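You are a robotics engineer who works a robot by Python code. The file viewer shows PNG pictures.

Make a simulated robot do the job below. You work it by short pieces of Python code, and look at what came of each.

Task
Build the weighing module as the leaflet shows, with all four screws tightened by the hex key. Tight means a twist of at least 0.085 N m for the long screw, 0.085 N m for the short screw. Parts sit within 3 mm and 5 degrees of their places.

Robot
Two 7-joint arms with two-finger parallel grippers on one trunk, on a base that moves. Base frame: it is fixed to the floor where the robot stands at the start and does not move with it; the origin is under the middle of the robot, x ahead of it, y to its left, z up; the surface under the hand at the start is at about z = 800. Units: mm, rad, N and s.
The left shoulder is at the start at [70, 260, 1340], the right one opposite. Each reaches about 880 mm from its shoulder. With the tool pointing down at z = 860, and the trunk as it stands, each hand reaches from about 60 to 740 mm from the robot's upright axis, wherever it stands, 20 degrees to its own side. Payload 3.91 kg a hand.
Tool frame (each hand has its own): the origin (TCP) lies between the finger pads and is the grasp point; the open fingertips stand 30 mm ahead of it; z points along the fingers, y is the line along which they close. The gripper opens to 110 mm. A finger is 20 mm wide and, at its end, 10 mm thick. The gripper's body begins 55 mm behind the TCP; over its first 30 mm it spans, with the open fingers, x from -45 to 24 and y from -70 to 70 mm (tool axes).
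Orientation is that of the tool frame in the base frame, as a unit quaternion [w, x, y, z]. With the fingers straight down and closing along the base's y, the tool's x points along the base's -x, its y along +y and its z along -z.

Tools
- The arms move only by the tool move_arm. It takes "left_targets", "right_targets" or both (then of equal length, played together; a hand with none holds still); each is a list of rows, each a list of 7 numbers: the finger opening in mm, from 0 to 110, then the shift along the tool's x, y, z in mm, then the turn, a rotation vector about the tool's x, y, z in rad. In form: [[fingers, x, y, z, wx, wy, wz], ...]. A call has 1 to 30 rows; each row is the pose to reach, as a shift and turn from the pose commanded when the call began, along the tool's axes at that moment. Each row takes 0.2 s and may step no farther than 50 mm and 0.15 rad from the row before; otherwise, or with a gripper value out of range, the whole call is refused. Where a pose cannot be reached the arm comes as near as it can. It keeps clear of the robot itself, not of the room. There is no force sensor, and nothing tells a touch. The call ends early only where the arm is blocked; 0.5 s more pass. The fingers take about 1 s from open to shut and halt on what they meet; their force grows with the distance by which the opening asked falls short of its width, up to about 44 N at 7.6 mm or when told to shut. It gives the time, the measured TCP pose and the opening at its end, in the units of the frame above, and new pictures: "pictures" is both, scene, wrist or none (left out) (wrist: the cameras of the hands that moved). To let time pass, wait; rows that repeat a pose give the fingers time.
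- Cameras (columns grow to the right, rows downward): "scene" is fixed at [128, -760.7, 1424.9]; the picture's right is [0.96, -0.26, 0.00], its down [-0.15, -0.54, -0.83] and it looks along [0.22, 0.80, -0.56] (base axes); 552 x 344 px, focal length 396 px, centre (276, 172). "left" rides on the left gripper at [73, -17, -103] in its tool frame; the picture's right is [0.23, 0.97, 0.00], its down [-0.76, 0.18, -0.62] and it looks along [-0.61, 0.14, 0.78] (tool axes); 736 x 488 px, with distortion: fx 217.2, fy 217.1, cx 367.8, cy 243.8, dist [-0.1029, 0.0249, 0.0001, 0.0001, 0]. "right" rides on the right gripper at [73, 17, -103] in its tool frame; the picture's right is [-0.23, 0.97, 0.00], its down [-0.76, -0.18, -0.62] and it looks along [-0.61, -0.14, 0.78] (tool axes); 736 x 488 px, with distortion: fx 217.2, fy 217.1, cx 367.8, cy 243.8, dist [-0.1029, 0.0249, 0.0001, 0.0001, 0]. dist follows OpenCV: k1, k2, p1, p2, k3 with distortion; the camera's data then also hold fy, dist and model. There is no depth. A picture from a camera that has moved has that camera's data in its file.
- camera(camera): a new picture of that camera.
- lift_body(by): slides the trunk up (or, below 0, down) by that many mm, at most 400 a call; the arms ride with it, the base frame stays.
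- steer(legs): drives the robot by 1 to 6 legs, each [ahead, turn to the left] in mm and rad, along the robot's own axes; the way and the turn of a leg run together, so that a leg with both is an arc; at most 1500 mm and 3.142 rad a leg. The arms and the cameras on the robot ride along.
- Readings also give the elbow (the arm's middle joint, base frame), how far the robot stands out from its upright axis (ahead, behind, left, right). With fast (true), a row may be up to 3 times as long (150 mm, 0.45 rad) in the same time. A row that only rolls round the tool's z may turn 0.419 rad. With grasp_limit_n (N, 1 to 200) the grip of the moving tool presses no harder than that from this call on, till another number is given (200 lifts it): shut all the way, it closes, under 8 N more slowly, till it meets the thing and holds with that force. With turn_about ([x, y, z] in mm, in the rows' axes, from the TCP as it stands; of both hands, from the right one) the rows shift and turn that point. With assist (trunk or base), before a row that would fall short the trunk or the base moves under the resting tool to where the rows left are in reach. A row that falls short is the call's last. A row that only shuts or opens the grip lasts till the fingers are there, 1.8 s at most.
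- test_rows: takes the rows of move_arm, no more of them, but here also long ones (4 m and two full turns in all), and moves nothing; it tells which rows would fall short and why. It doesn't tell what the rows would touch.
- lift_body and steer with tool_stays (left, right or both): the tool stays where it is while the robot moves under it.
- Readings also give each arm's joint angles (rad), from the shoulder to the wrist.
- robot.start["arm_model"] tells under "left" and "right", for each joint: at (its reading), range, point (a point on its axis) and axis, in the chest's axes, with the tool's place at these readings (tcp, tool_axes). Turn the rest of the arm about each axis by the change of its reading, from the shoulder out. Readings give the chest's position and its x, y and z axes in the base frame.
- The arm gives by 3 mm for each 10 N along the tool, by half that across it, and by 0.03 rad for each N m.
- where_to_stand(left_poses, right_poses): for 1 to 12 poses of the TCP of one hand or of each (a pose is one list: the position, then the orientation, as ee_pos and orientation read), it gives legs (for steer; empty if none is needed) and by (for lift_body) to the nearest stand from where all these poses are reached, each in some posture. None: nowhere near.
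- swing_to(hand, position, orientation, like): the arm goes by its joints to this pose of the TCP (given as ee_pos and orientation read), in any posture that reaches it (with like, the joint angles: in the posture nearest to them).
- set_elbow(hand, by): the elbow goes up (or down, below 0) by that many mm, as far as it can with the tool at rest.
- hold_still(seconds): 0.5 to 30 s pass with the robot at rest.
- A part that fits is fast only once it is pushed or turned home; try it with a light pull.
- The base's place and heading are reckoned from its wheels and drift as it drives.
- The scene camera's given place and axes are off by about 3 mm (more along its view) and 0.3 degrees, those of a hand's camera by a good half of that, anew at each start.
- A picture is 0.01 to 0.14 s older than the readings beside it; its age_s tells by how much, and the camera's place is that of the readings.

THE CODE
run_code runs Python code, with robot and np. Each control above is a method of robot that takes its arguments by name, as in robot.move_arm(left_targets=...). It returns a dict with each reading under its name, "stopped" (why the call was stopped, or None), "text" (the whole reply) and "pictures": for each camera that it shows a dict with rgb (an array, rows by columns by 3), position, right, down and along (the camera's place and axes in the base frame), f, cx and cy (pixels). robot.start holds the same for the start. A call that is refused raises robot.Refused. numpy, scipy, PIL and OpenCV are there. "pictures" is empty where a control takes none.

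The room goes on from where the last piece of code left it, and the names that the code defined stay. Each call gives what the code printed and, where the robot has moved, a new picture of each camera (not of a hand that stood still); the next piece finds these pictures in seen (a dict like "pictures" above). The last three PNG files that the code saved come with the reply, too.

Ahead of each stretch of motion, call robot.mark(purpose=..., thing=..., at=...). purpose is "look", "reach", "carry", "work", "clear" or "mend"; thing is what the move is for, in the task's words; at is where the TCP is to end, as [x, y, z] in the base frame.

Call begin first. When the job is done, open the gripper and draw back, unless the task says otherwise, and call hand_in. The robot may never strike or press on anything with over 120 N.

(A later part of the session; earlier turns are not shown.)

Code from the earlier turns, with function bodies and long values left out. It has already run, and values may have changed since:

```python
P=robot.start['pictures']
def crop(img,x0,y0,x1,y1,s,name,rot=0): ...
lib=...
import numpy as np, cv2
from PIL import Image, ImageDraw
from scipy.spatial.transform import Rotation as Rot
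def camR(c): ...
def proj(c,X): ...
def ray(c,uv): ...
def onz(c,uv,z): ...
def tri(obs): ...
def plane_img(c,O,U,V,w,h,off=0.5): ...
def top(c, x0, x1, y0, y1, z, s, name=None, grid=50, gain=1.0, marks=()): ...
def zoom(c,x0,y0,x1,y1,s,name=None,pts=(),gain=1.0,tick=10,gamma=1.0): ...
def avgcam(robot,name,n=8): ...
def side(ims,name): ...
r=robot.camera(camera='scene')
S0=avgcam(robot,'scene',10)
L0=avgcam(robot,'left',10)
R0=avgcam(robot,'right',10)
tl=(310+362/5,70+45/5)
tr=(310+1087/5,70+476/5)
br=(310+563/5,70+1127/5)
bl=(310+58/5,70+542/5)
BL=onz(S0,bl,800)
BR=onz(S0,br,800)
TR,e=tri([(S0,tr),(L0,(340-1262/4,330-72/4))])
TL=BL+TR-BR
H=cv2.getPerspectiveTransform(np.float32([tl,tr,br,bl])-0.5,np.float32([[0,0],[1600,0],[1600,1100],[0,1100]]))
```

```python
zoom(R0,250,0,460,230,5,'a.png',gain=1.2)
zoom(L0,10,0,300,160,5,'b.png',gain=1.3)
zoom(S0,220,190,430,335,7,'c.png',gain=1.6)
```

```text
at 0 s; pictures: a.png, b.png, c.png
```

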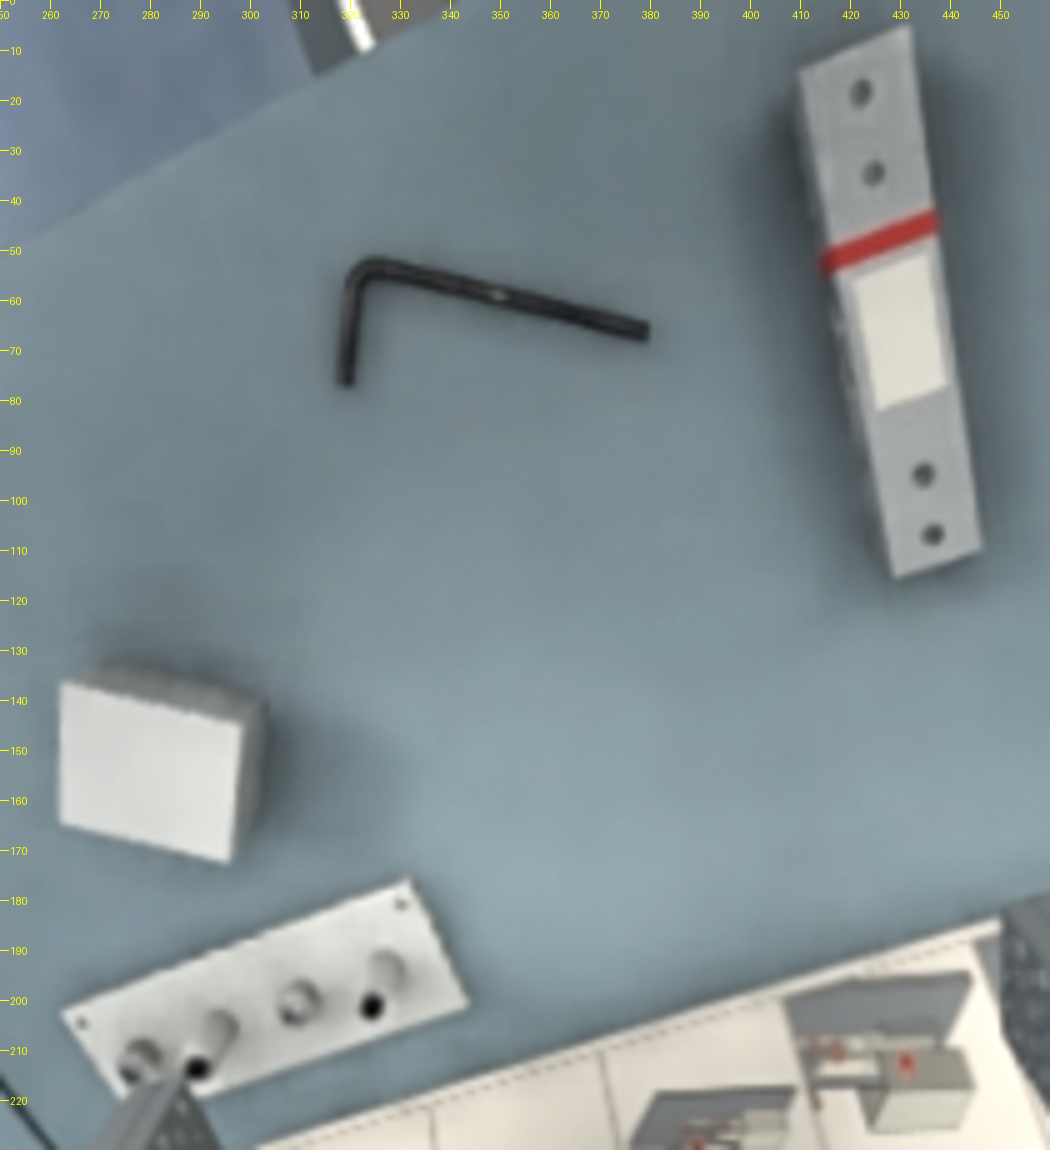

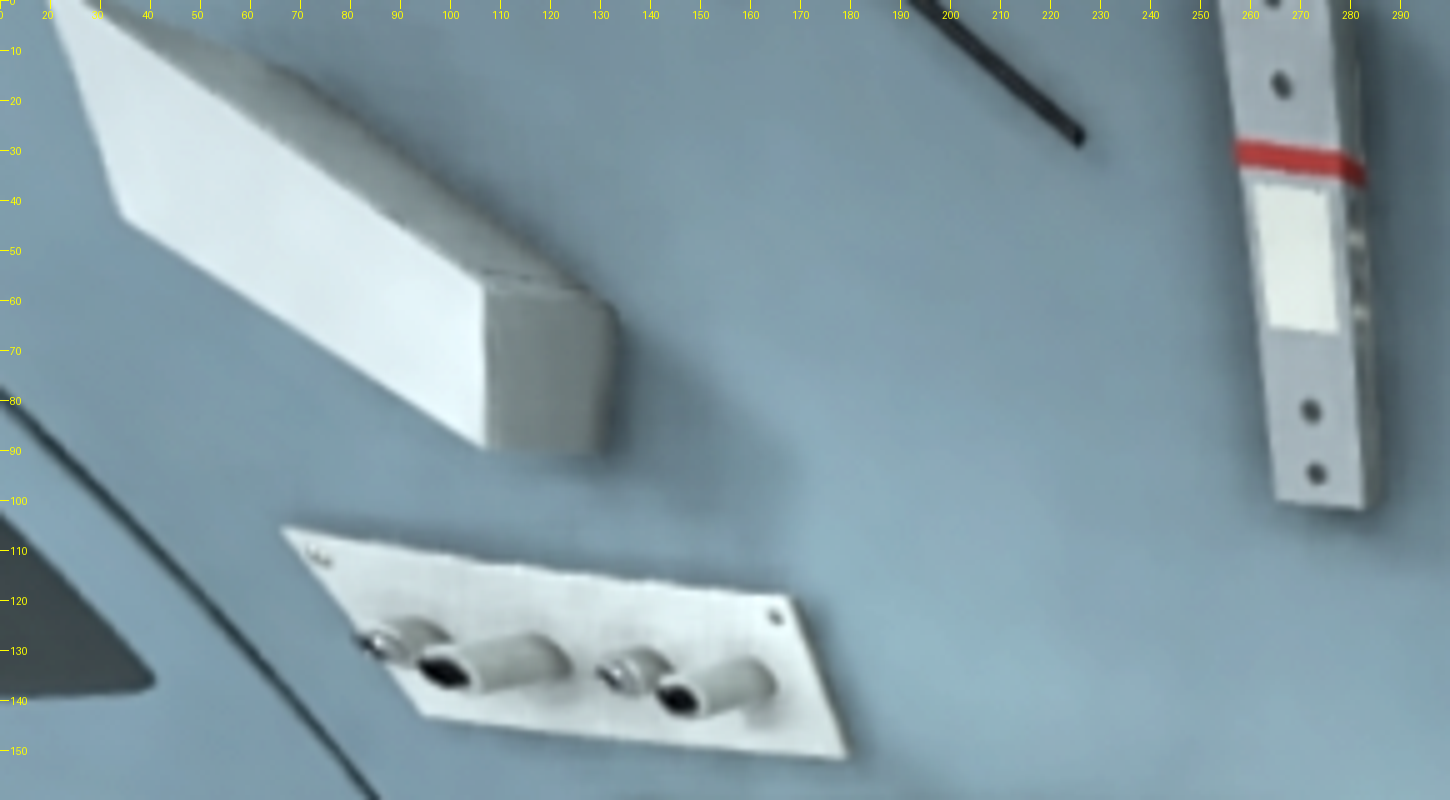

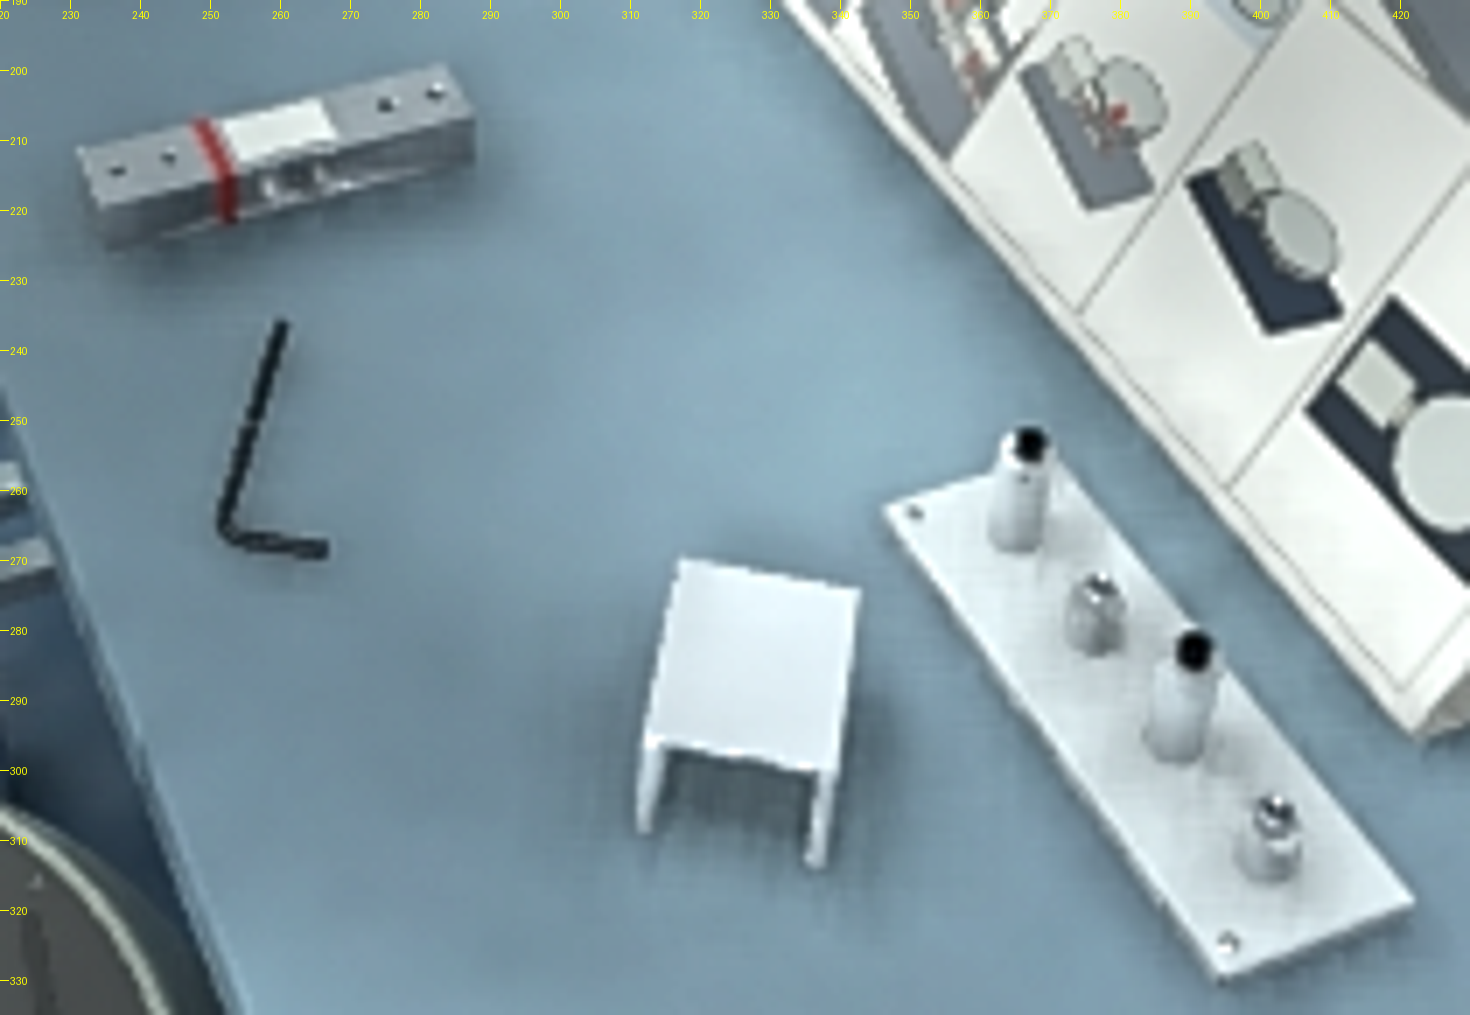

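```python
La=lambda x,y:(L0,(355+x/6,5+y/6)); Ra=lambda x,y:(R0,(490+x/6,y/6)); Sa=lambda x,y:(S0,(195+x/10,115+y/10))
Rb=lambda x,y:(R0,(250+x/5,y/5)); Lb=lambda x,y:(L0,(10+x/5,y/5)); Sb=lambda x,y:(S0,(220+x/7,190+y/7))
F={
'base_nr':[La(205,66),Sa(221,622)],
'base_nl':[La(968,337),Sa(120,254)],
'base_fl':[La(735,827),Sa(528,201)],
'base_fr':[La(82,643),Sa(688,548),Ra(272,487)],
'base_fr_b':[Sa(690,590),Ra(243,487)],
'stop':[La(408,460),Sa(405,432)],
'pk_nl':[La(833,517),Sa(272,217)],
'pk_fl':[La(775,660),Sa(398,205)],
'plate_nr':[La(146,916),Ra(331,754),Sa(905,470)],
'plate_nl':[La(716,1001),Ra(1202,455),Sa(678,163)],
'plate_fr':[La(119,1115),Ra(311,971),Sa(1128,420)],
'plate_fl':[La(643,1181),Ra(1008,762)],
'sp_h1':[La(529,1089),Ra(847,727)],
'sp_h2':[La(573,1112),Ra(955,713),Sa(835,148)],
'sp_nr':[La(521,1039),Ra(820,677),Sa(812,226)],
'sp_nl':[La(617,1075),Ra(1054,634),Sa(778,130)],
'sp_fl':[La(588,1158),Ra(983,762),Sa(866,118)],
'sp_fr':[La(495,1118),Ra(779,787),Sa(896,213)],
'spi_h1':[La(255,1060),Ra(509,846),Sa(966,313)],
'spi_h2':[La(307,1066),Ra(572,827)],
'pad_nr':[La(205,966),Ra(470,765),Sa(901,340)],
'pad_nl':[La(403,991),Ra(720,682),Sa(815,240)],
'pad_fl':[La(355,1173),Ra(647,912),Sa(1009,205)],
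'pad_fr':[La(171,1149),Ra(428,977),Sa(1096,304)],
'lc_h1':[Rb(861,92),Sb(118,170)],
'lc_h2':[Rb(874,173),Sb(169,158),Lb(1281,85)],
'lc_h3':[Rb(923,474),Sb(386,104),Lb(1311,411)],
'lc_h4':[Rb(933,534),Sb(436,93),Lb(1317,473)],
'lc_nr':[Rb(799,71),Sb(101,205)],
'lc_nl':[Rb(910,24),Sb(78,148)],
'lc_fr':[Rb(894,578),Sb(475,116),Lb(1276,500)],
'lc_fl':[Rb(983,548),Sb(446,63),Lb(1365,509)],
'key_long':[Rb(649,333),Sb(282,321),Lb(1081,139)],
'key_short':[Rb(346,387),Sb(329,550)],
'key_bend':[Rb(362,272),Sb(225,532)],
'cov_nl':[Rb(243,725),Sb(680,559),Lb(484,284)],
'cov_fl':[Rb(230,863),Sb(860,591),Lb(486,449)],
'cov_fr':[Rb(60,822),Sb(837,771),Lb(122,217)],
'cov_nr':[Rb(60,681),Sb(646,737)],
'rack_nl':[Rb(409,878),Sb(883,510),Lb(790,596)],
'rack_fl':[Rb(470,1004),Lb(849,758)],
'rack_nr':[Rb(61,1013),Sb(1221,977),Lb(281,526)],
'rack_fr':[Sb(1414,900),Lb(423,715)],
'L1':[Rb(372,1007),Sb(1030,441),Lb(676,699)],
'L2':[Rb(197,1069),Sb(1193,650),Lb(442,671)],
'S1':[Rb(294,1008),Sb(1101,587),Lb(613,677)],
'S2':[Sb(1276,809),Lb(378,643)],
}
X0={}
for k,o in F.items():
    X,e=tri(o); X0[k]=X; print(k,np.round(X,1),e)
```

```text
base_nr [205.9 130.  816.7] [[-0.4, 1.0], [-0.4, -0.0]]
base_nl [204.8 339.5 817. ] [[-0.6, 0.8], [-0.3, -0.1]]
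base_fl [335.  341.6 815.6] [[-0.4, 0.6], [-0.4, 0.1]]
base_fr [337.2 131.  817.1] [[-0.3, 1.6], [0.0, -0.0], [0.0, -1.8]]
base_fr_b [339.4 134.6 800. ] [[0.4, 0.0], [0.3, -0.8]]
stop [270.4 204.9 821.3] [[-0.4, 0.7], [-0.3, 0.0]]
pk_nl [251.6 318.2 834.4] [[-0.0, 0.1], [0.0, 0.0]]
pk_fl [289.3 321.4 831.5] [[-0.8, 1.1], [-0.6, -0.0]]
plate_nr [412.6 170.6 806.3] [[-0.2, 1.4], [-0.2, -2.1], [0.3, -0.2]]
plate_nl [391.6 369.  808.1] [[-0.5, 1.6], [-0.3, -1.9], [-0.2, -0.2]]
plate_fr [483.4 179.5 806.4] [[-0.2, 1.3], [-0.5, -1.4], [0.0, -0.2]]
plate_fl [459.6 374.4 811.8] [[-0.4, 1.2], [0.6, -1.6]]
sp_h1 [433.3 312.2 821.6] [[-0.5, 1.3], [0.5, -1.7]]
sp_h2 [434.2 328.  829.2] [[-0.1, 1.1], [-1.5, -1.1], [-0.1, -0.4]]
sp_nr [420.1 305.6 813.4] [[-0.5, 1.4], [0.1, -1.5], [-0.2, -0.0]]
sp_nl [417.  333.6 834.8] [[-0.3, 1.5], [-0.6, -1.9], [-0.0, -0.2]]
sp_fl [448.2 339.4 832.6] [[-0.1, 1.3], [-1.4, -1.7], [0.0, -0.4]]
sp_fr [449.8 309.7 812.4] [[-0.2, 1.3], [-0.5, -1.6], [0.0, -0.2]]
spi_h1 [443.7 215.5 829.4] [[-0.2, 1.5], [-0.8, -1.6], [0.0, -0.3]]
spi_h2 [440.2 231.3 833.6] [[-0.5, 1.5], [0.2, -1.8]]
pad_nr [414.4 188.4 839.3] [[-0.4, 1.7], [-0.4, -1.4], [-0.3, -0.1]]
pad_nl [406.3 251.  840. ] [[-0.4, 1.4], [-0.1, -1.5], [-0.1, -0.1]]
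pad_fl [470.5 259.1 838.7] [[-0.2, 1.1], [-0.6, -1.1], [-0.1, -0.1]]
pad_fr [477.4 195.3 838.2] [[-0.2, 1.4], [-0.4, -1.6], [0.0, -0.1]]
lc_h1 [229.8 -42.3 820.5] [[0.1, -0.8], [0.4, 0.1]]
lc_h2 [246.8 -40.7 820.9] [[-0.1, -1.8], [-0.0, 0.0], [0.1, 2.0]]
lc_h3 [325.6 -32.5 821.3] [[-0.1, -1.6], [0.1, 0.0], [-0.1, 1.4]]
lc_h4 [343.8 -30.6 820.9] [[-0.2, -1.6], [-0.0, 0.0], [-0.1, 1.7]]
lc_nr [221.5 -58.3 820.1] [[0.2, -1.2], [0.5, 0.1]]
lc_nl [219.  -28.2 821.1] [[0.2, -1.2], [0.5, 0.1]]
lc_fr [354.4 -44.6 819.8] [[-0.4, -1.7], [0.2, -0.1], [0.1, 1.4]]
lc_fl [351.7 -14.4 820.4] [[-0.2, -1.3], [-0.2, 0.0], [-0.1, 1.7]]
key_long [ 269.6 -109.2  802.1] [[0.1, -1.8], [0.1, 0.2], [-0.1, 1.8]]
key_short [ 261.7 -207.5  801.4] [[-0.1, -1.0], [0.7, 0.0]]
key_bend [ 233.8 -192.4  801.1] [[-0.1, -1.3], [0.8, 0.1]]
cov_nl [ 345.8 -268.8  838.4] [[-0.5, -1.8], [0.1, -0.0], [0.8, 2.5]]
cov_fl [ 389.7 -292.8  838.7] [[-0.5, -1.9], [0.4, -0.1], [0.4, 2.0]]
cov_fr [ 359.8 -347.1  839.2] [[-0.4, -1.7], [0.3, -0.0], [1.0, 2.5]]
cov_nr [ 317.3 -323.8  838.9] [[-0.2, -0.9], [0.8, -0.1]]
rack_nl [ 423.4 -238.8  804.8] [[-0.1, -1.4], [0.1, 0.1], [-0.2, 1.4]]
rack_fl [ 482.6 -231.3  806.3] [[-0.2, -1.2], [-0.1, 1.3]]
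rack_nr [ 441.9 -407.2  806.3] [[-0.4, -1.7], [0.6, -0.2], [0.3, 1.7]]
rack_fr [ 499.3 -400.6  806.3] [[-0.3, 0.2], [0.0, 0.3]]
L1 [ 455.7 -259.5  845.6] [[-0.2, -1.5], [0.2, -0.0], [-0.2, 1.5]]
L2 [ 464.4 -339.5  845. ] [[-0.5, -1.8], [0.5, -0.3], [0.2, 1.6]]
S1 [ 459.7 -298.8  825.5] [[-0.3, -0.4], [-0.4, 0.1], [0.3, 1.1]]
S2 [ 467.2 -378.5  825.3] [[-1.0, 0.5], [0.0, 1.1]]
at 0 s; pictures: none, as the robot has not moved
```

```python
def qR(q): return Rot.from_quat([q[1],q[2],q[3],q[0]]).as_matrix()
def Rq(R):
    q=Rot.from_matrix(R).as_quat(); return [q[3],q[0],q[1],q[2]]
st=robot.start
for h,c in (('left',L0),('right',R0)):
    R=qR(st[h+'_orientation']); p=np.array(st[h+'_ee_pos'])
    print(h, R.T@(c['position']-p), (camR(c)@R).round(4))
ims=[]
def toolcam(h,rgb):
    s=1 if h=='left' else -1
    al=np.array([-0.6075,0.1408*s,0.7818]); ri=np.array([0.2258*s,0.9742,0]); al/=np.linalg.norm(al); ri-=al*(ri@al); ri/=np.linalg.norm(ri)
    return dict(rgb=rgb,position=np.array([73,-17*s,-103.]),right=ri,down=np.cross(al,ri),along=al,f=217.2,fy=217.1,cx=367.8,cy=243.8,dist=L0['dist'])
pts=[[x,y,30] for x in(-10,10) for y in(-65,-55,55,65)]
zoom(toolcam('left',L0['rgb']),180,160,540,310,4,'a.png',pts=pts,gamma=0.7)
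zoom(toolcam('right',R0['rgb']),200,160,560,310,4,'b.png',pts=pts,gamma=0.7)
zoom(S0,240,0,370,150,7,'c.png',gain=1.8,gamma=0.8)
```

```text
left [  73.54190632  -17.45315809 -103.35315809] [[ 0.2266  0.974   0.0019]
 [-0.7602  0.1782 -0.6247]
 [-0.6089  0.1402  0.7808]]
right [  71.53226394   16.16393547 -103.46773606] [[-2.260e-01  9.742e-01 -6.000e-04]
 [-7.613e-01 -1.768e-01 -6.239e-01]
 [-6.079e-01 -1.406e-01  7.815e-01]]
at 0 s; pictures: a.png, b.png, c.png
```

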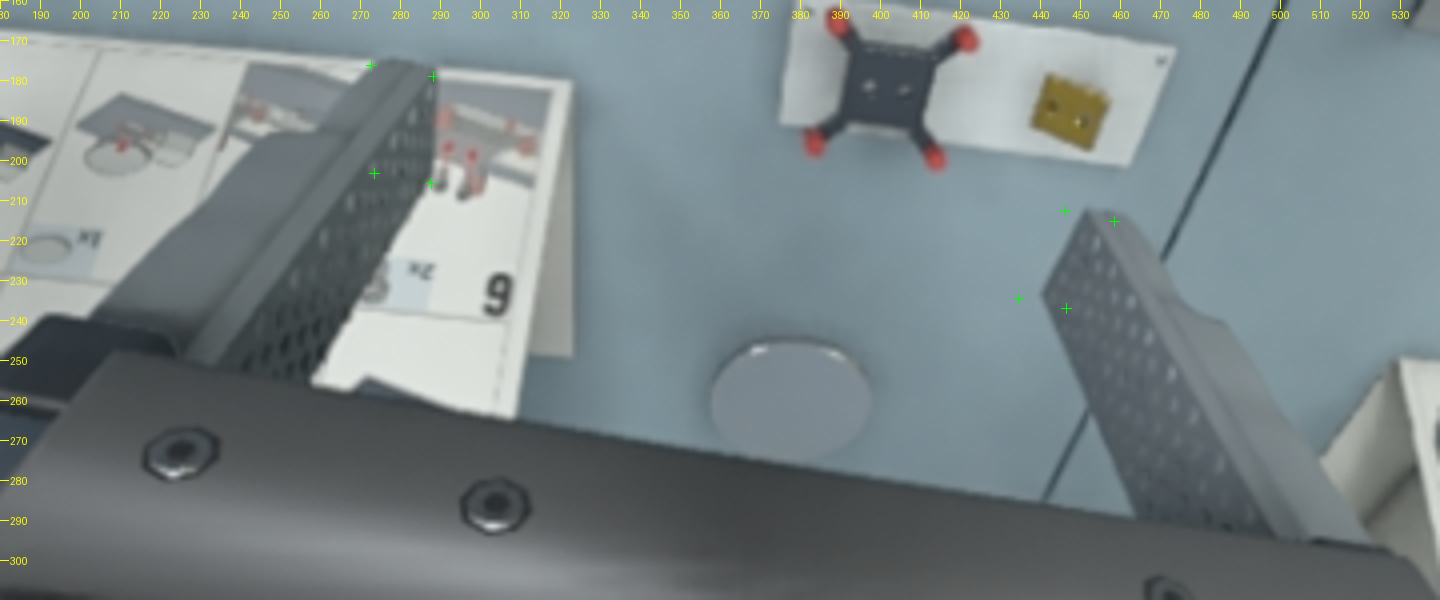

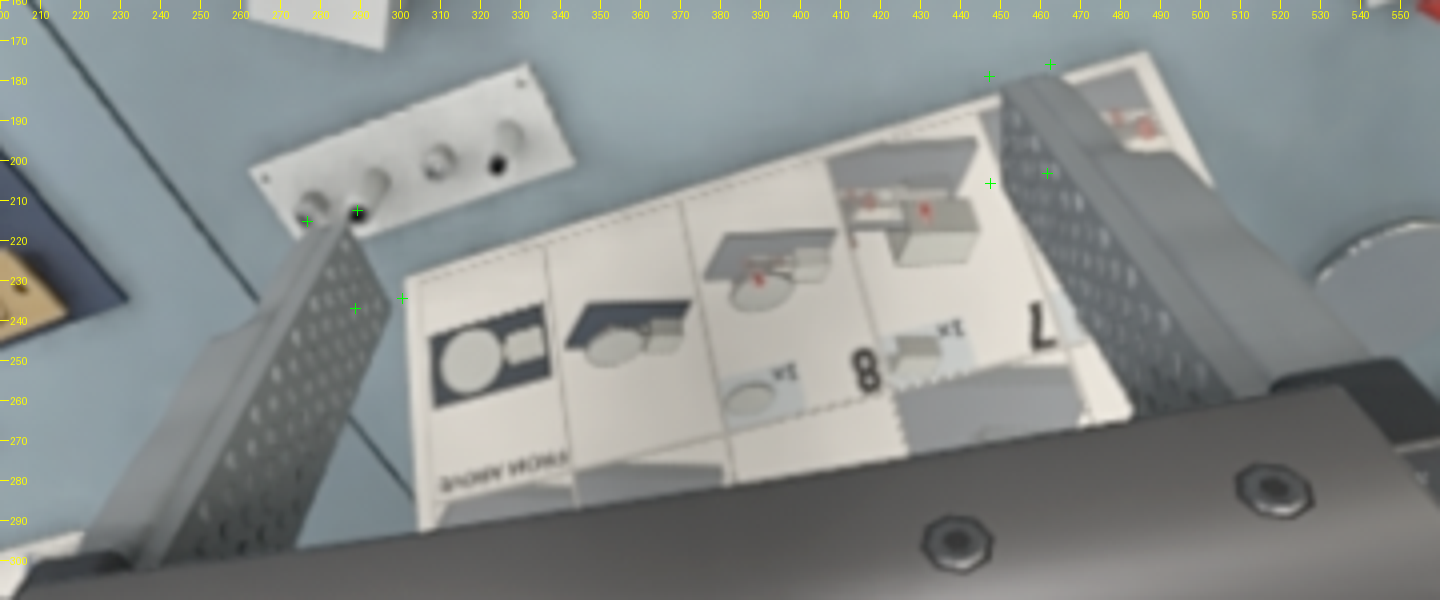

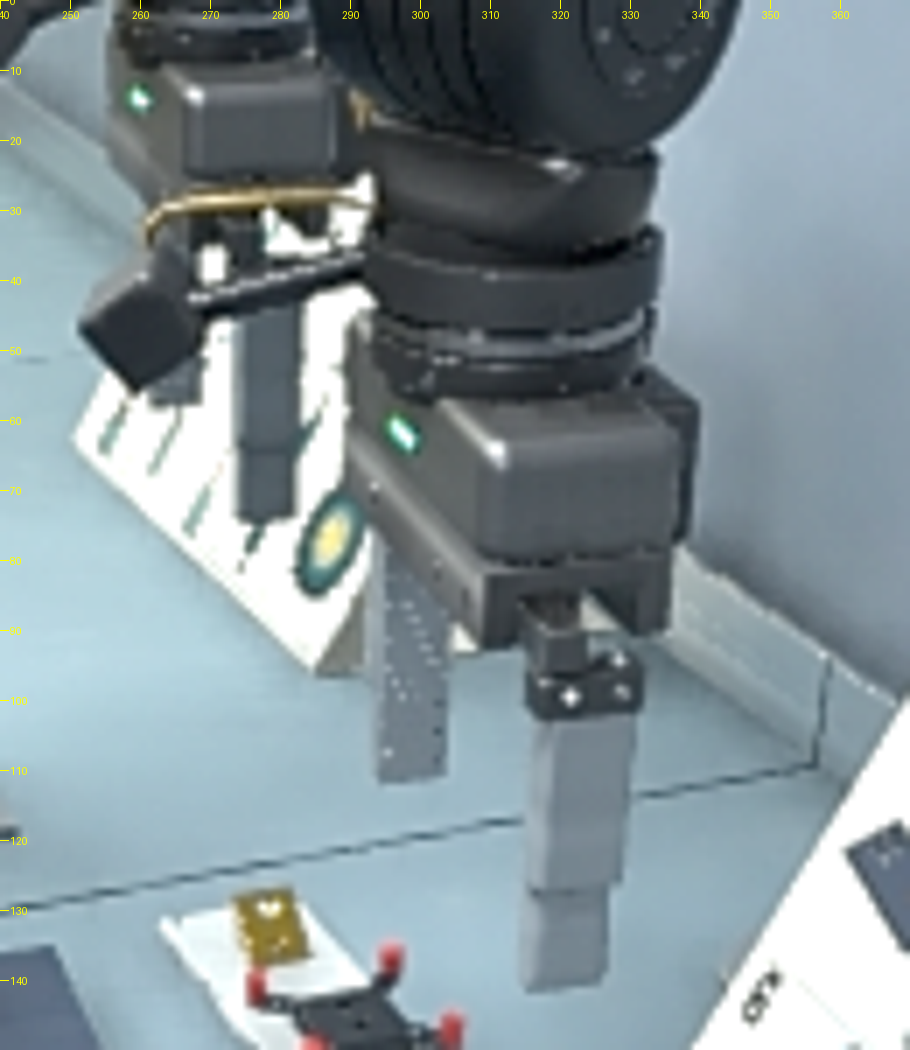

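```python
import time
from scipy.optimize import least_squares
AM=robot.start['arm_model']
def fk(h,q,chest=(0,0,1340.),allp=False):
    m=AM[h]; R=np.eye(3); t=np.zeros(3); P=[]
    for i in range(7):
        a=np.array(m['axis'][i]); a=a/np.linalg.norm(a); p=np.array(m['point'][i])
        P.append(R@p+t+chest)
        Ri=Rot.from_rotvec(a*(q[i]-m['at'][i])).as_matrix()
        t=t+R@(p-Ri@p); R=R@Ri
    Rt=R@np.array(m['tool_axes']).T; pt=R@np.array(m['tcp'])+t+chest
    return (pt,Rt,P) if allp else (pt,Rt)
def ik(h,p,R,q0,chest=(0,0,1340.),w=0.3):
    rg=np.array(AM[h]['range']); q0=np.clip(q0,rg[:,0]+1e-3,rg[:,1]-1e-3)
    def f(q):
        pp,RR=fk(h,q,chest); return np.r_[pp-p,200*Rot.from_matrix(RR@R.T).as_rotvec(),w*(q-q0)]
    s=least_squares(f,q0,bounds=(rg[:,0],rg[:,1])); return s.x,np.linalg.norm(s.fun[:6])
def Rdown(yaw):
    # yaw: heading (deg) of the tool's x axis (camera side), tool z down
    a=np.radians(yaw); x=np.array([np.cos(a),np.sin(a),0]); z=np.array([0,0,-1.]); return np.c_[x,np.cross(z,x),z]
def ikpath(h,p0,R0_,q0,p1,R1,n=8,chest=(0,0,1340.),rv=None):
    q=np.array(q0); 
    if rv is None: rv=Rot.from_matrix(R1@R0_.T).as_rotvec()
    emax=0
    for s in np.linspace(0,1,n+1)[1:]:
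        q,e=ik(h,np.array(p0)*(1-s)+np.array(p1)*s,Rot.from_rotvec(rv*s).as_matrix()@R0_,q,chest); emax=max(e,emax)
    return q,emax
np.set_printoptions(precision=2,suppress=True,linewidth=160)
for h,lst in (('left',[([434,320,860],270),([270,295,865],270),([287,-36,830],186),([270,250,860],270),([270,295,920],270),([270,200,920],270),([442,223,850],270),([690,240,830],180)]),
              ('right',[([287,-36,830],186),([270,250,860],270),([270,295,880],180),([270,295,880],90),([270,200,880],90),([460,-260,880],180),([460,-260,880],90),([442,223,850],180),([442,223,850],90),([250,-150,830],245),([250,-150,830],65),([353,-308,850],240)])):
    for p,yw in lst:
        q,e=ikpath(h,st[h+'_ee_pos'],Rdown(180),AM[h]['at'],p,Rdown(yw))
        print(h,p,yw,q,round(e,1),fk(h,q,allp=True)[2][3].round())
```

```text
left [434, 320, 860] 270 [ 1.35  0.74 -2.07  1.79 -0.96 -0.29 -2.15] 0.0 [ 356.  496. 1260.]
left [270, 295, 865] 270 [ 1.24  0.78 -2.19  2.27 -1.   -0.71 -1.79] 0.0 [ 334.  509. 1229.]
left [287, -36, 830] 186 [ 1.22 -0.25 -2.17  1.69 -1.1  -0.39 -2.66] 0.0 [ 402.  140. 1201.]
left [270, 250, 860] 270 [ 1.23  0.6  -2.19  2.26 -1.06 -0.72 -1.58] 0.0 [ 371.  454. 1213.]
left [270, 295, 920] 270 [ 1.58  0.62 -2.57  2.43 -0.78 -0.68 -1.62] 3.2 [ 389.  465. 1318.]
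left [270, 200, 920] 270 [ 1.39  0.35 -2.2   2.43 -1.21 -0.62 -1.13] 0.0 [ 425.  367. 1258.]
left [442, 223, 850] 270 [ 1.32  0.5  -2.04  1.74 -1.01 -0.31 -1.94] 0.0 [ 400.  418. 1240.]
left [690, 240, 830] 180 [ 1.47  0.1  -2.57  1.03 -0.56  0.15 -3.  ] 126.0 [ 444.  281. 1277.]
right [287, -36, 830] 186 [ 1.21 -0.06 -2.17  1.87 -1.11 -0.51 -2.89] 0.0 [ 416. -210. 1193.]
right [270, 250, 860] 270 [ 1.17 -0.4  -2.03  2.02 -1.47 -0.91 -3.  ] 242.4 [ 376.  -87. 1197.]
right [270, 295, 880] 180 [ 0.98 -0.4  -1.72  1.36 -1.16 -0.57 -3.  ] 96.6 [ 346.  -84. 1148.]
right [270, 295, 880] 90 [ 0.25 -0.4  -1.21  1.34 -0.43 -1.53 -3.  ] 71.2 [ 165.  -86. 1017.]
right [270, 200, 880] 90 [ 0.89 -0.4  -1.6   1.3  -1.47 -0.66 -1.51] 34.0 [ 331.  -84. 1128.]
right [460, -260, 880] 180 [ 1.65  0.24 -2.57  1.89 -0.76 -0.27 -3.  ] 53.8 [ 442. -335. 1344.]
right [460, -260, 880] 90 [ 1.39  0.59 -2.03  1.76 -1.04 -0.25 -2.01] 0.0 [ 391. -448. 1267.]
right [442, 223, 850] 180 [ 1.33 -0.4  -2.15  1.13 -0.79 -0.07 -3.  ] 75.0 [ 394.  -88. 1242.]
right [442, 223, 850] 90 [ 0.73 -0.4  -1.01  0.81 -1.05 -1.08 -2.62] 49.4 [ 308.  -88. 1100.]
right [250, -150, 830] 245 [ 1.16 -0.22 -2.57  2.28 -1.46 -0.95 -3.  ] 57.4 [ 394. -160. 1171.]
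right [250, -150, 830] 65 [ 1.15  0.23 -2.22  2.14 -1.14 -0.73 -0.82] 0.0 [ 404. -322. 1171.]
right [353, -308, 850] 240 [ 1.32  0.14 -2.57  2.35 -1.47 -0.99 -3.  ] 114.9 [ 429. -296. 1223.]
at 0 s; pictures: none, as the robot has not moved
```

```python
def rodr(a,t):
    K=np.array([[0,-a[2],a[1]],[a[2],0,-a[0]],[-a[1],a[0],0]]); return np.eye(3)+np.sin(t)*K+(1-np.cos(t))*K@K
AX={h:[np.array(a)/np.linalg.norm(a) for a in AM[h]['axis']] for h in AM}; PT={h:np.array(AM[h]['point']) for h in AM}
def fkj(h,q):
    m=AM[h]; R=np.eye(3); t=np.zeros(3); P=[];A=[]
    for i in range(7):
        a=AX[h][i]; p=PT[h][i]; P.append(R@p+t); A.append(R@a)
        Ri=rodr(a,q[i]-m['at'][i]); t=t+R@(p-Ri@p); R=R@Ri
    Rt=R@np.array(m['tool_axes']).T; pt=R@np.array(m['tcp'])+t
    P=np.array(P);A=np.array(A)
    return pt,Rt,np.r_[np.cross(A,pt-P).T,200*A.T],P
def ikm(h,p,R,stand,q0=None,freeroll=False,it=60):
    # stand x,y,heading(deg),z ; maximise joint margin
    Rz=rodr([0,0,1],np.radians(stand[2])); p=Rz.T@(np.array(p,float)-[stand[0],stand[1],stand[3]]); R=Rz.T@R
    rg=np.array(AM[h]['range']).copy()
    rg[6]=[-30,30] if freeroll else rg[6]
    q=np.array([1.2,0.4,-1.9,1.8,-1.0,-0.4,-1.0]) if q0 is None else np.array(q0,float)
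    for k in range(it):
        pt,Rt,J,P=fkj(h,q); e=np.r_[p-pt,200*Rot.from_matrix(R@Rt.T).as_rotvec()]
        Jp=J.T@np.linalg.inv(J@J.T+25*np.eye(6))
        g=np.exp(-(q-rg[:,0])/0.2)-np.exp(-(rg[:,1]-q)/0.2)
        N=np.eye(7)-np.linalg.pinv(J)@J
        dq=Jp@e+(0.3*N@g if k<it-8 else 0); dq*=min(1,0.3/(np.abs(dq).max()+1e-9)); q=np.clip(q+dq,rg[:,0],rg[:,1])
    pt,Rt,J,P=fkj(h,q); e=np.linalg.norm(np.r_[p-pt,200*Rot.from_matrix(R@Rt.T).as_rotvec()])
    mg=np.minimum(q-rg[:,0],rg[:,1]-q)
    return q,e,mg.min(),Rz@P[3]+[stand[0],stand[1],stand[3]]
T=[('right',[467,-378,855]),('right',[270,305,880]),('right',[270,305,930]),('right',[442,223,855]),('right',[250,-150,830]),('right',[353,-308,850]),('left',[270,305,905]),('left',[270,195,905]),('left',[434,320,850]),('left',[680,240,830]),('left',[287,-36,835])]
for stand in [(0,0,0,1340),(0,0,15,1340),(0,0,25,1340),(0,0,25,1400),(0,0,25,1280),(0,0,35,1340),(-60,0,20,1340),(-60,0,20,1280),(0,100,10,1340),(0,150,0,1340)]:
    out=[]
    for h,p in T:
        q,e,mg,el=ikm(h,p,Rdown(180 if h=='left' else 120),stand,freeroll=True)
        out.append('%5.2f'%mg if e<1 else 'X%4d'%e)
    print(stand,' '.join(out))
```

```text
(0, 0, 0, 1340)  0.49 X 289 X 275 X 172  0.33  0.45  0.12  0.14  0.48 X 124  0.18
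(0, 0, 15, 1340)  0.56 X 153 X 143  0.01  0.24  0.35  0.30  0.33  0.46 X 216  0.02
(0, 0, 25, 1340)  0.62 X  46 X  43  0.26  0.18  0.29  0.40  0.37  0.43 X 221 X  47
(0, 0, 25, 1400)  0.76 X  48 X  47  0.23  0.40  0.47  0.42  0.36  0.47 X 249 X   3
(0, 0, 25, 1280)  0.49 X  43 X  40  0.28 X  24  0.12  0.31  0.33  0.42 X 204 X  63
(0, 0, 35, 1340)  0.58  0.10  0.09  0.42  0.14  0.27  0.40  0.28  0.28 X 226 X 112
(-60, 0, 20, 1340)  0.58 X  82 X  69  0.09  0.29  0.45  0.41  0.39  0.44 X 260 X  28
(-60, 0, 20, 1280)  0.43 X  67 X  59  0.15  0.09  0.29  0.40  0.41  0.42 X 248 X  37
(0, 100, 10, 1340)  0.58 X  42 X  47  0.21  0.23  0.50  0.25  0.30  0.44 X 219 X  84
(0, 150, 0, 1340)  0.53 X  52 X  59  0.14  0.31  0.55  0.18  0.27  0.44 X 225 X  83
at 0 s; pictures: none, as the robot has not moved
```

```python
def pose(p,yaw): return list(map(float,p))+Rq(Rdown(yaw))
for nm,kw in [('R screws+holes',dict(right_poses=[pose([467,-378,855],120),pose([270,305,880],120),pose([270,305,930],120),pose([442,223,855],90)])),
              ('R hole',dict(right_poses=[pose([270,305,880],90)])),
              ('R hole180',dict(right_poses=[pose([270,305,880],180)])),
              ('L screws+holes',dict(left_poses=[pose([467,-378,855],200),pose([270,305,880],200)])),
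              ('L pan',dict(left_poses=[pose([680,240,835],270)]))]:
    r=robot.where_to_stand(**kw); print(nm,r['text'])
rng=np.random.default_rng(0)
def ikbest(h,p,R,stand,n=12,freeroll=False,allsol=False):
    rg=np.array(AM[h]['range']); S=[]
    for i in range(n):
        q0=None if i==0 else rng.uniform(rg[:,0],rg[:,1])
        S.append(ikm(h,p,R,stand,q0,freeroll))
    ok=[s for s in S if s[1]<1]
    if allsol: return ok
    return max(ok,key=lambda s:s[2]) if ok else min(S,key=lambda s:s[1])
for h,p in [('right',[270,305,880]),('left',[680,240,835]),('left',[467,-378,855]),('left',[270,305,905])]:
    print(h,p)
    for s in ikbest(h,p,Rdown(90),(0,0,0,1340),20,True,True): print('  ',s[0],round(s[2],2),s[3].round())
```

```text
R screws+holes legs: [[0.0, -0.785], [-106.1, 0.0], [0.0, 1.309]]
by: 0.0
R hole legs: [[0.0, -0.983], [-270.4, 0.0], [0.0, 0.983]]
by: 0.0
R hole180 legs: [[0.0, -0.983], [-270.4, 0.0], [0.0, 0.983]]
by: 0.0
L screws+holes legs: [[0.0, -1.107], [167.7, 0.0], [0.0, 0.583]]
by: 0.0
L pan legs: [[75.0, 0.0]]
by: -200.0
right [270, 305, 880]
left [680, 240, 835]
   [ 0.92 -0.01 -0.04  0.38 -0.1  -1.3  -1.44] 0.35 [ 390.  255. 1136.]
   [ 0.92 -0.01 -0.04  0.38 -0.11 -1.3  -1.43] 0.35 [ 390.  255. 1137.]
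   [ 0.92 -0.02 -0.02  0.39 -0.01 -1.31  4.76] 0.36 [ 389.  250. 1135.]
   [ 0.92 -0.05  0.01  0.38  0.12 -1.3   4.62] 0.34 [ 390.  243. 1137.]
   [ 0.92 -0.01 -0.04  0.38 -0.11 -1.3  -1.43] 0.35 [ 390.  255. 1137.]
left [467, -378, 855]
left [270, 305, 905]
   [ 1.33  0.83 -2.17  2.39 -1.11 -0.66  1.45] 0.12 [ 332.  521. 1257.]
   [ 1.47 -0.33  2.42  2.39  0.95 -0.67  1.26] 0.08 [ 431.  159. 1281.]
   [ 1.47 -0.33  2.42  2.39  0.95 -0.67  1.26] 0.08 [ 431.  159. 1281.]
   [ 1.32  0.83 -2.16  2.39 -1.11 -0.66  1.45] 0.12 [ 332.  522. 1257.]
   [ 1.47 -0.33  2.42  2.39  0.95 -0.67  1.26] 0.08 [ 431.  159. 1281.]
   [ 1.33  0.83 -2.17  2.39 -1.11 -0.66  1.45] 0.12 [ 332.  521. 1257.]
   [ 1.33  0.83 -2.16  2.39 -1.11 -0.66  1.45] 0.12 [ 332.  522. 1257.]
   [ 1.33  0.83 -2.17  2.39 -1.11 -0.66  1.45] 0.12 [ 332.  521. 1257.]
   [ 1.47 -0.33  2.42  2.39  0.95 -0.67  1.26] 0.08 [ 431.  159. 1281.]
   [ 1.33  0.83 -2.17  2.39 -1.11 -0.66  1.45] 0.12 [ 332.  521. 1257.]
   [ 1.47 -0.33  2.42  2.39  0.95 -0.67  1.26] 0.08 [ 431.  159. 1281.]
at 0 s; pictures: scene
```

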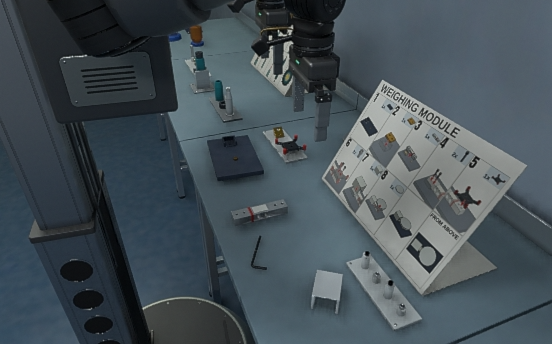

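```python
T=[('right',[467,-378,855]),('right',[270,305,880]),('right',[270,305,930]),('right',[442,223,855]),('right',[250,-150,830]),('right',[353,-308,850]),('right',[287,-36,835]),('left',[270,305,905]),('left',[270,195,905]),('left',[434,320,850]),('left',[442,223,850]),('left',[680,240,835]),('right',[680,240,835])]
print([ (h[0],p) for h,p in T])
for stand in [(0,0,35,1340),(0,0,40,1340),(0,0,45,1340),(0,0,40,1380),(0,0,45,1380),(0,0,50,1380),(-75,75,30,1340),(-40,-15,42,1340),(-150,225,0,1340),(0,200,15,1340)]:
    out=[]
    for h,p in T:
        q,e,mg,el=ikbest(h,p,Rdown(180 if h=='left' else 120),stand,n=3,freeroll=True)
        out.append('%5.2f'%mg if e<1 else 'X%4d'%e)
    print(stand,' '.join(out))
# table edge, legs
for uv in [(178,140),(220,243),(253,335)]: print(onz(S0,uv,800))
print(onz(S0,(215,292),0), onz(S0,(182,197),0))
zoom(S0,0,120,300,344,4,'a.png',gain=1.8,gamma=0.8,tick=20)
```

```text
[('r', [467, -378, 855]), ('r', [270, 305, 880]), ('r', [270, 305, 930]), ('r', [442, 223, 855]), ('r', [250, -150, 830]), ('r', [353, -308, 850]), ('r', [287, -36, 835]), ('l', [270, 305, 905]), ('l', [270, 195, 905]), ('l', [434, 320, 850]), ('l', [442, 223, 850]), ('l', [680, 240, 835]), ('r', [680, 240, 835])]
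(0, 0, 35, 1340)  0.58  0.11  0.09  0.42  0.14  0.27  0.25  0.40  0.28  0.28  0.10 X 222 X  13
(0, 0, 40, 1340)  0.58  0.18  0.18  0.43  0.13  0.28  0.21  0.40  0.21  0.13 X   4 X 251 X  81
(0, 0, 45, 1340)  0.59  0.27  0.26  0.44  0.12  0.29  0.18  0.38  0.15  0.06 X  46 X 275  0.21
(0, 0, 40, 1380)  0.69  0.19  0.18  0.44  0.28  0.40  0.36  0.40  0.23  0.04  0.00 X 265 X 140
(0, 0, 45, 1380)  0.70  0.27  0.26  0.46  0.27  0.41  0.33  0.38  0.16  0.04 X 204 X 334  0.43
(0, 0, 50, 1380)  0.72  0.36  0.35  0.47  0.28  0.44  0.30  0.30  0.10 X  67 X 126 X 329  0.43
(-75, 75, 30, 1340)  0.76  0.26  0.26  0.44  0.23  0.52  0.31  0.39  0.14 X   6 X  41 X 267 X  47
(-40, -15, 42, 1340)  0.65  0.25  0.25  0.44  0.15  0.32  0.26  0.40  0.18  0.03 X  64 X 313 X  20
(-150, 225, 0, 1340) X 114  0.13  0.13  0.13  0.53  0.53  0.47  0.41  0.25  0.41  0.10 X 249 X 173
(0, 200, 15, 1340)  0.70  0.16  0.13  0.42  0.27  0.66  0.24  0.28  0.03  0.34  0.10 X 190 X 123
[118.35 396.65 800.  ]
[ 177.85 -105.32  800.  ]
[ 199.21 -347.91  800.  ]
[173.7  432.79  -0.  ] [  83.52 1174.8     0.  ]
at 0 s; pictures: a.png
```

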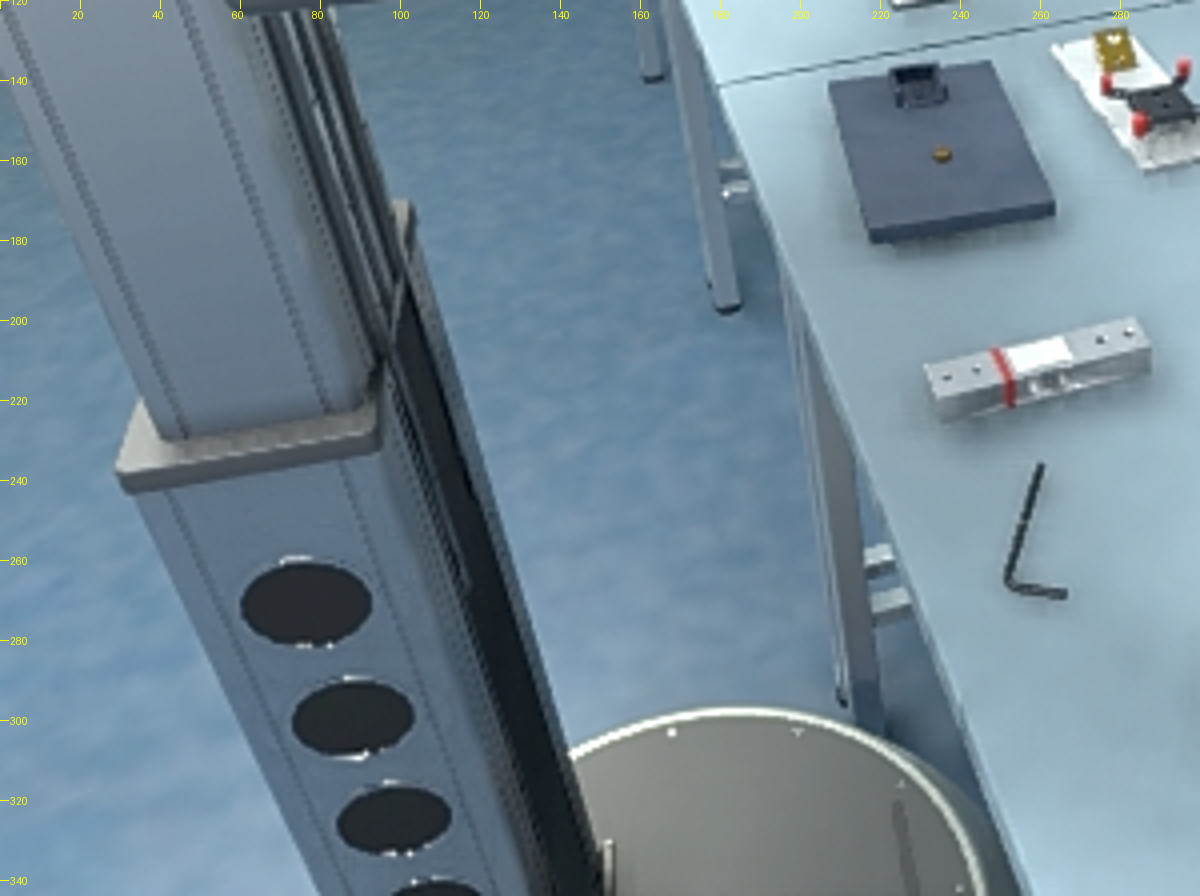

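```python
from scipy.interpolate import PchipInterpolator
from scipy.ndimage import gaussian_filter1d
CMD={'left':[np.array([362.,136.9,1137.3]),Rdown(180),110.],'right':[np.array([357.,-149.4,1123.1]),Rdown(180),110.]}
LOG=[]; LAST={'r':robot.start}
def path(h,wps,vmax=44,wmax=0.14,rmax=0.38,smooth=0.06,ease=True,n=None,vend=None):
    # wps: list of (p,R,grip); returns list of absolute (p,R,g)
    W=[CMD[h]]+[[np.array(w[0],float) if w[0] is not None else None,w[1],w[2]] for w in wps]
    for i in range(1,len(W)):
        for k in range(3):
            if W[i][k] is None: W[i][k]=W[i-1][k]
    D=[]; 
    for a,b in zip(W[:-1],W[1:]):
        rv=Rot.from_matrix(a[1].T@b[1]).as_rotvec(); pure=np.linalg.norm(rv[:2])<1e-3
        D.append(max(np.linalg.norm(b[0]-a[0])/vmax,np.linalg.norm(rv)/(rmax if pure else wmax),1e-3))
    S=np.r_[0,np.cumsum(D)]; Tt=S[-1]; M=400
    s=np.linspace(0,Tt,M+1)
    Pp=np.stack([np.interp(s,S,[w[0][k] for w in W]) for k in range(3)],1)
    if len(W)>2 and smooth>0:
        pad=100; E=np.r_[2*Pp[0]-Pp[pad:0:-1],Pp,2*Pp[-1]-Pp[-2:-pad-2:-1]]
        Pp=gaussian_filter1d(E,M*min(smooth,0.8/Tt),axis=0)[pad:-pad]
    if n is None: n=int(np.ceil(Tt+(1.6 if ease else 0)))
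    n=max(n,1)
    v=np.ones(n)
    if ease and n>=3:
        v[0]=0.5; v[-1]=0.3
        if n>=5: v[-2]=0.65
    u=np.cumsum(v)/v.sum()*Tt
    out=[]
    for x in u:
        i=min(np.searchsorted(S,x-1e-9,side='left')-1,len(D)-1); i=max(i,0); f=(x-S[i])/D[i]
        rv=Rot.from_matrix(W[i][1].T@W[i+1][1]).as_rotvec()
        R=W[i][1]@Rot.from_rotvec(rv*f).as_matrix()
        out.append([np.array([np.interp(x,s,Pp[:,k]) for k in range(3)]),R,W[i][2]*(1-f)+W[i+1][2]*f])
    out[-1]=[W[-1][0].copy(),W[-1][1].copy(),W[-1][2]]
    return out
def rows_of(h,ab,base=None):
    p0,R0_,_=base or CMD[h]; out=[]; prev=np.zeros(3)
    for p,R,g in ab:
        rv=Rot.from_matrix(R0_.T@R).as_rotvec(); a=np.linalg.norm(rv)
        if a>1e-6:
            c=[rv,rv*(1-2*np.pi/a)]; rv=min(c,key=lambda r:np.linalg.norm(r-prev))
        prev=rv
        out.append([float(np.clip(g,0,110))]+[float(x) for x in R0_.T@(p-p0)]+[float(x) for x in rv])
    return out
def report(r,hs=('left','right')):
    for h in hs:
        p=np.array(r[h+'_ee_pos']); R=qR(r[h+'_orientation'])
        print(h,'t=%.1f'%r['time'],'pos',p,'dev',p-CMD[h][0],'rot(mrad)',(1000*Rot.from_matrix(R@CMD[h][1].T).as_rotvec()).round(1),'grip',r[h+'_gripper_width'],'q',np.array(r[h+'_joint angles']),'chest z',r['chest position'][2])
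    if r['stopped']: print('STOPPED',r['stopped'],r['text'])
def test(**ab):
    kw={}
    for h,a in ab.items():
        idx=np.unique(np.linspace(0,len(a)-1,min(len(a),30)).round().astype(int))
        kw[h+'_targets']=rows_of(h,[a[i] for i in idx])
    r=robot.test_rows(**kw); return r
def run(left=None,right=None,quiet=False,**kw):
    ab={h:list(a) for h,a in (('left',left),('right',right)) if a is not None}
    n=max(len(a) for a in ab.values())
    for h in ab: ab[h]+= [ab[h][-1]]*(n-len(ab[h]))
    k=int(np.ceil(n/30)); m=int(np.ceil(n/k))
    for i in range(0,n,m):
        args={h+'_targets':rows_of(h,a[i:i+m]) for h,a in ab.items()}
        r=robot.move_arm(**args,**kw); LAST['r']=r
        for h,a in ab.items(): CMD[h]=[x.copy() if hasattr(x,'copy') else x for x in a[i:i+m][-1]]
        LOG.append(({h:list(CMD[h]) for h in CMD},{k_:v for k_,v in r.items() if k_!='pictures'}))
        if r['stopped'] or 'short' in r['text']:
            print('!!',r['text']); break
    if not quiet: report(r,tuple(ab))
    return r
SH={}
def shot(name,cam,n=6):
    c=avgcam(robot,cam,n); r=LAST['r']
    if cam!='scene':
        c['h']=cam; c['cmd']=[x.copy() if hasattr(x,'copy') else x for x in CMD[cam]]; c['ee']=np.array(r[cam+'_ee_pos']); c['R']=qR(r[cam+'_orientation']); c['g']=r[cam+'_gripper_width']; c['q']=r[cam+'_joint angles']
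    SH[name]=c; return c
for nm,c,h in (('L0',L0,'left'),('R0',R0,'right')):
    c.update(h=h,cmd=list(CMD[h]),ee=np.array(st[h+'_ee_pos']),R=qR(st[h+'_orientation']),g=st[h+'_gripper_width']); SH[nm]=c
SH['S0']=S0
def frame(x,z):
    z=np.array(z,float); z/=np.linalg.norm(z); x=np.array(x,float); x-=z*(x@z); x/=np.linalg.norm(x); return np.c_[x,np.cross(z,x),z]
cs=np.mean([X0[k] for k in ('sp_nr','sp_nl','sp_fl','sp_fr')],0)
u=(X0['sp_nl']+X0['sp_fl']-X0['sp_nr']-X0['sp_fr']); u/=np.linalg.norm(u)
w=np.cross(u,[0,0,1]); w/=np.linalg.norm(w); nrm=np.cross(w,u); print(cs,u,w,nrm)
Rsp=frame(-u,-nrm)
Rpre=Rot.from_rotvec(w*np.radians(-15)).as_matrix()@Rsp; print(Rpre)
ppre=cs+np.array([0,-30,80.])
a=path('left',[(ppre+[-5,-20,60],Rpre,55),(ppre,Rpre,55)])
print(len(a),test(left=a)['text'])
```

```text
[433.76 322.06 823.31] [-0.07  0.81  0.58] [ 1.    0.08 -0.  ] [ 0.05 -0.58  0.81]
[[ 0.08 -1.   -0.03]
 [-0.93 -0.08  0.35]
 [-0.35  0.   -0.94]]
16 every row is in reach
at 0 s; pictures: scene
```

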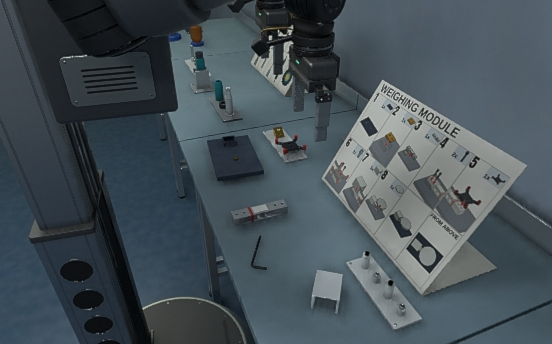

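```python
robot.mark(purpose='reach',thing='spacer',at=[435,306,846])
r=run(left=a)
c=shot('L1','left')
print(c['position'], c['R'].T@(c['position']-c['ee']), CMD['left'][1].T@(c['position']-CMD['left'][0]))
zoom(c,290,110,450,270,7,'a.png',pts=[X0[k] for k in ('sp_nr','sp_nl','sp_fl','sp_fr')],gamma=0.9)
```

```text
left t=3.9 pos [435.  292.1 902.4] dev [ 1.24  0.04 -0.91] rot(mrad) [0.2 4.8 1.9] grip 55.0 q [ 1.54  0.35 -2.32  1.83 -1.2  -0.21 -1.58] chest z 1340.1
[460.4 190.1 972.5] [  72.23  -16.39 -102.36] [  72.66  -18.17 -101.41]
at 4 s; pictures: scene, left, a.png
```

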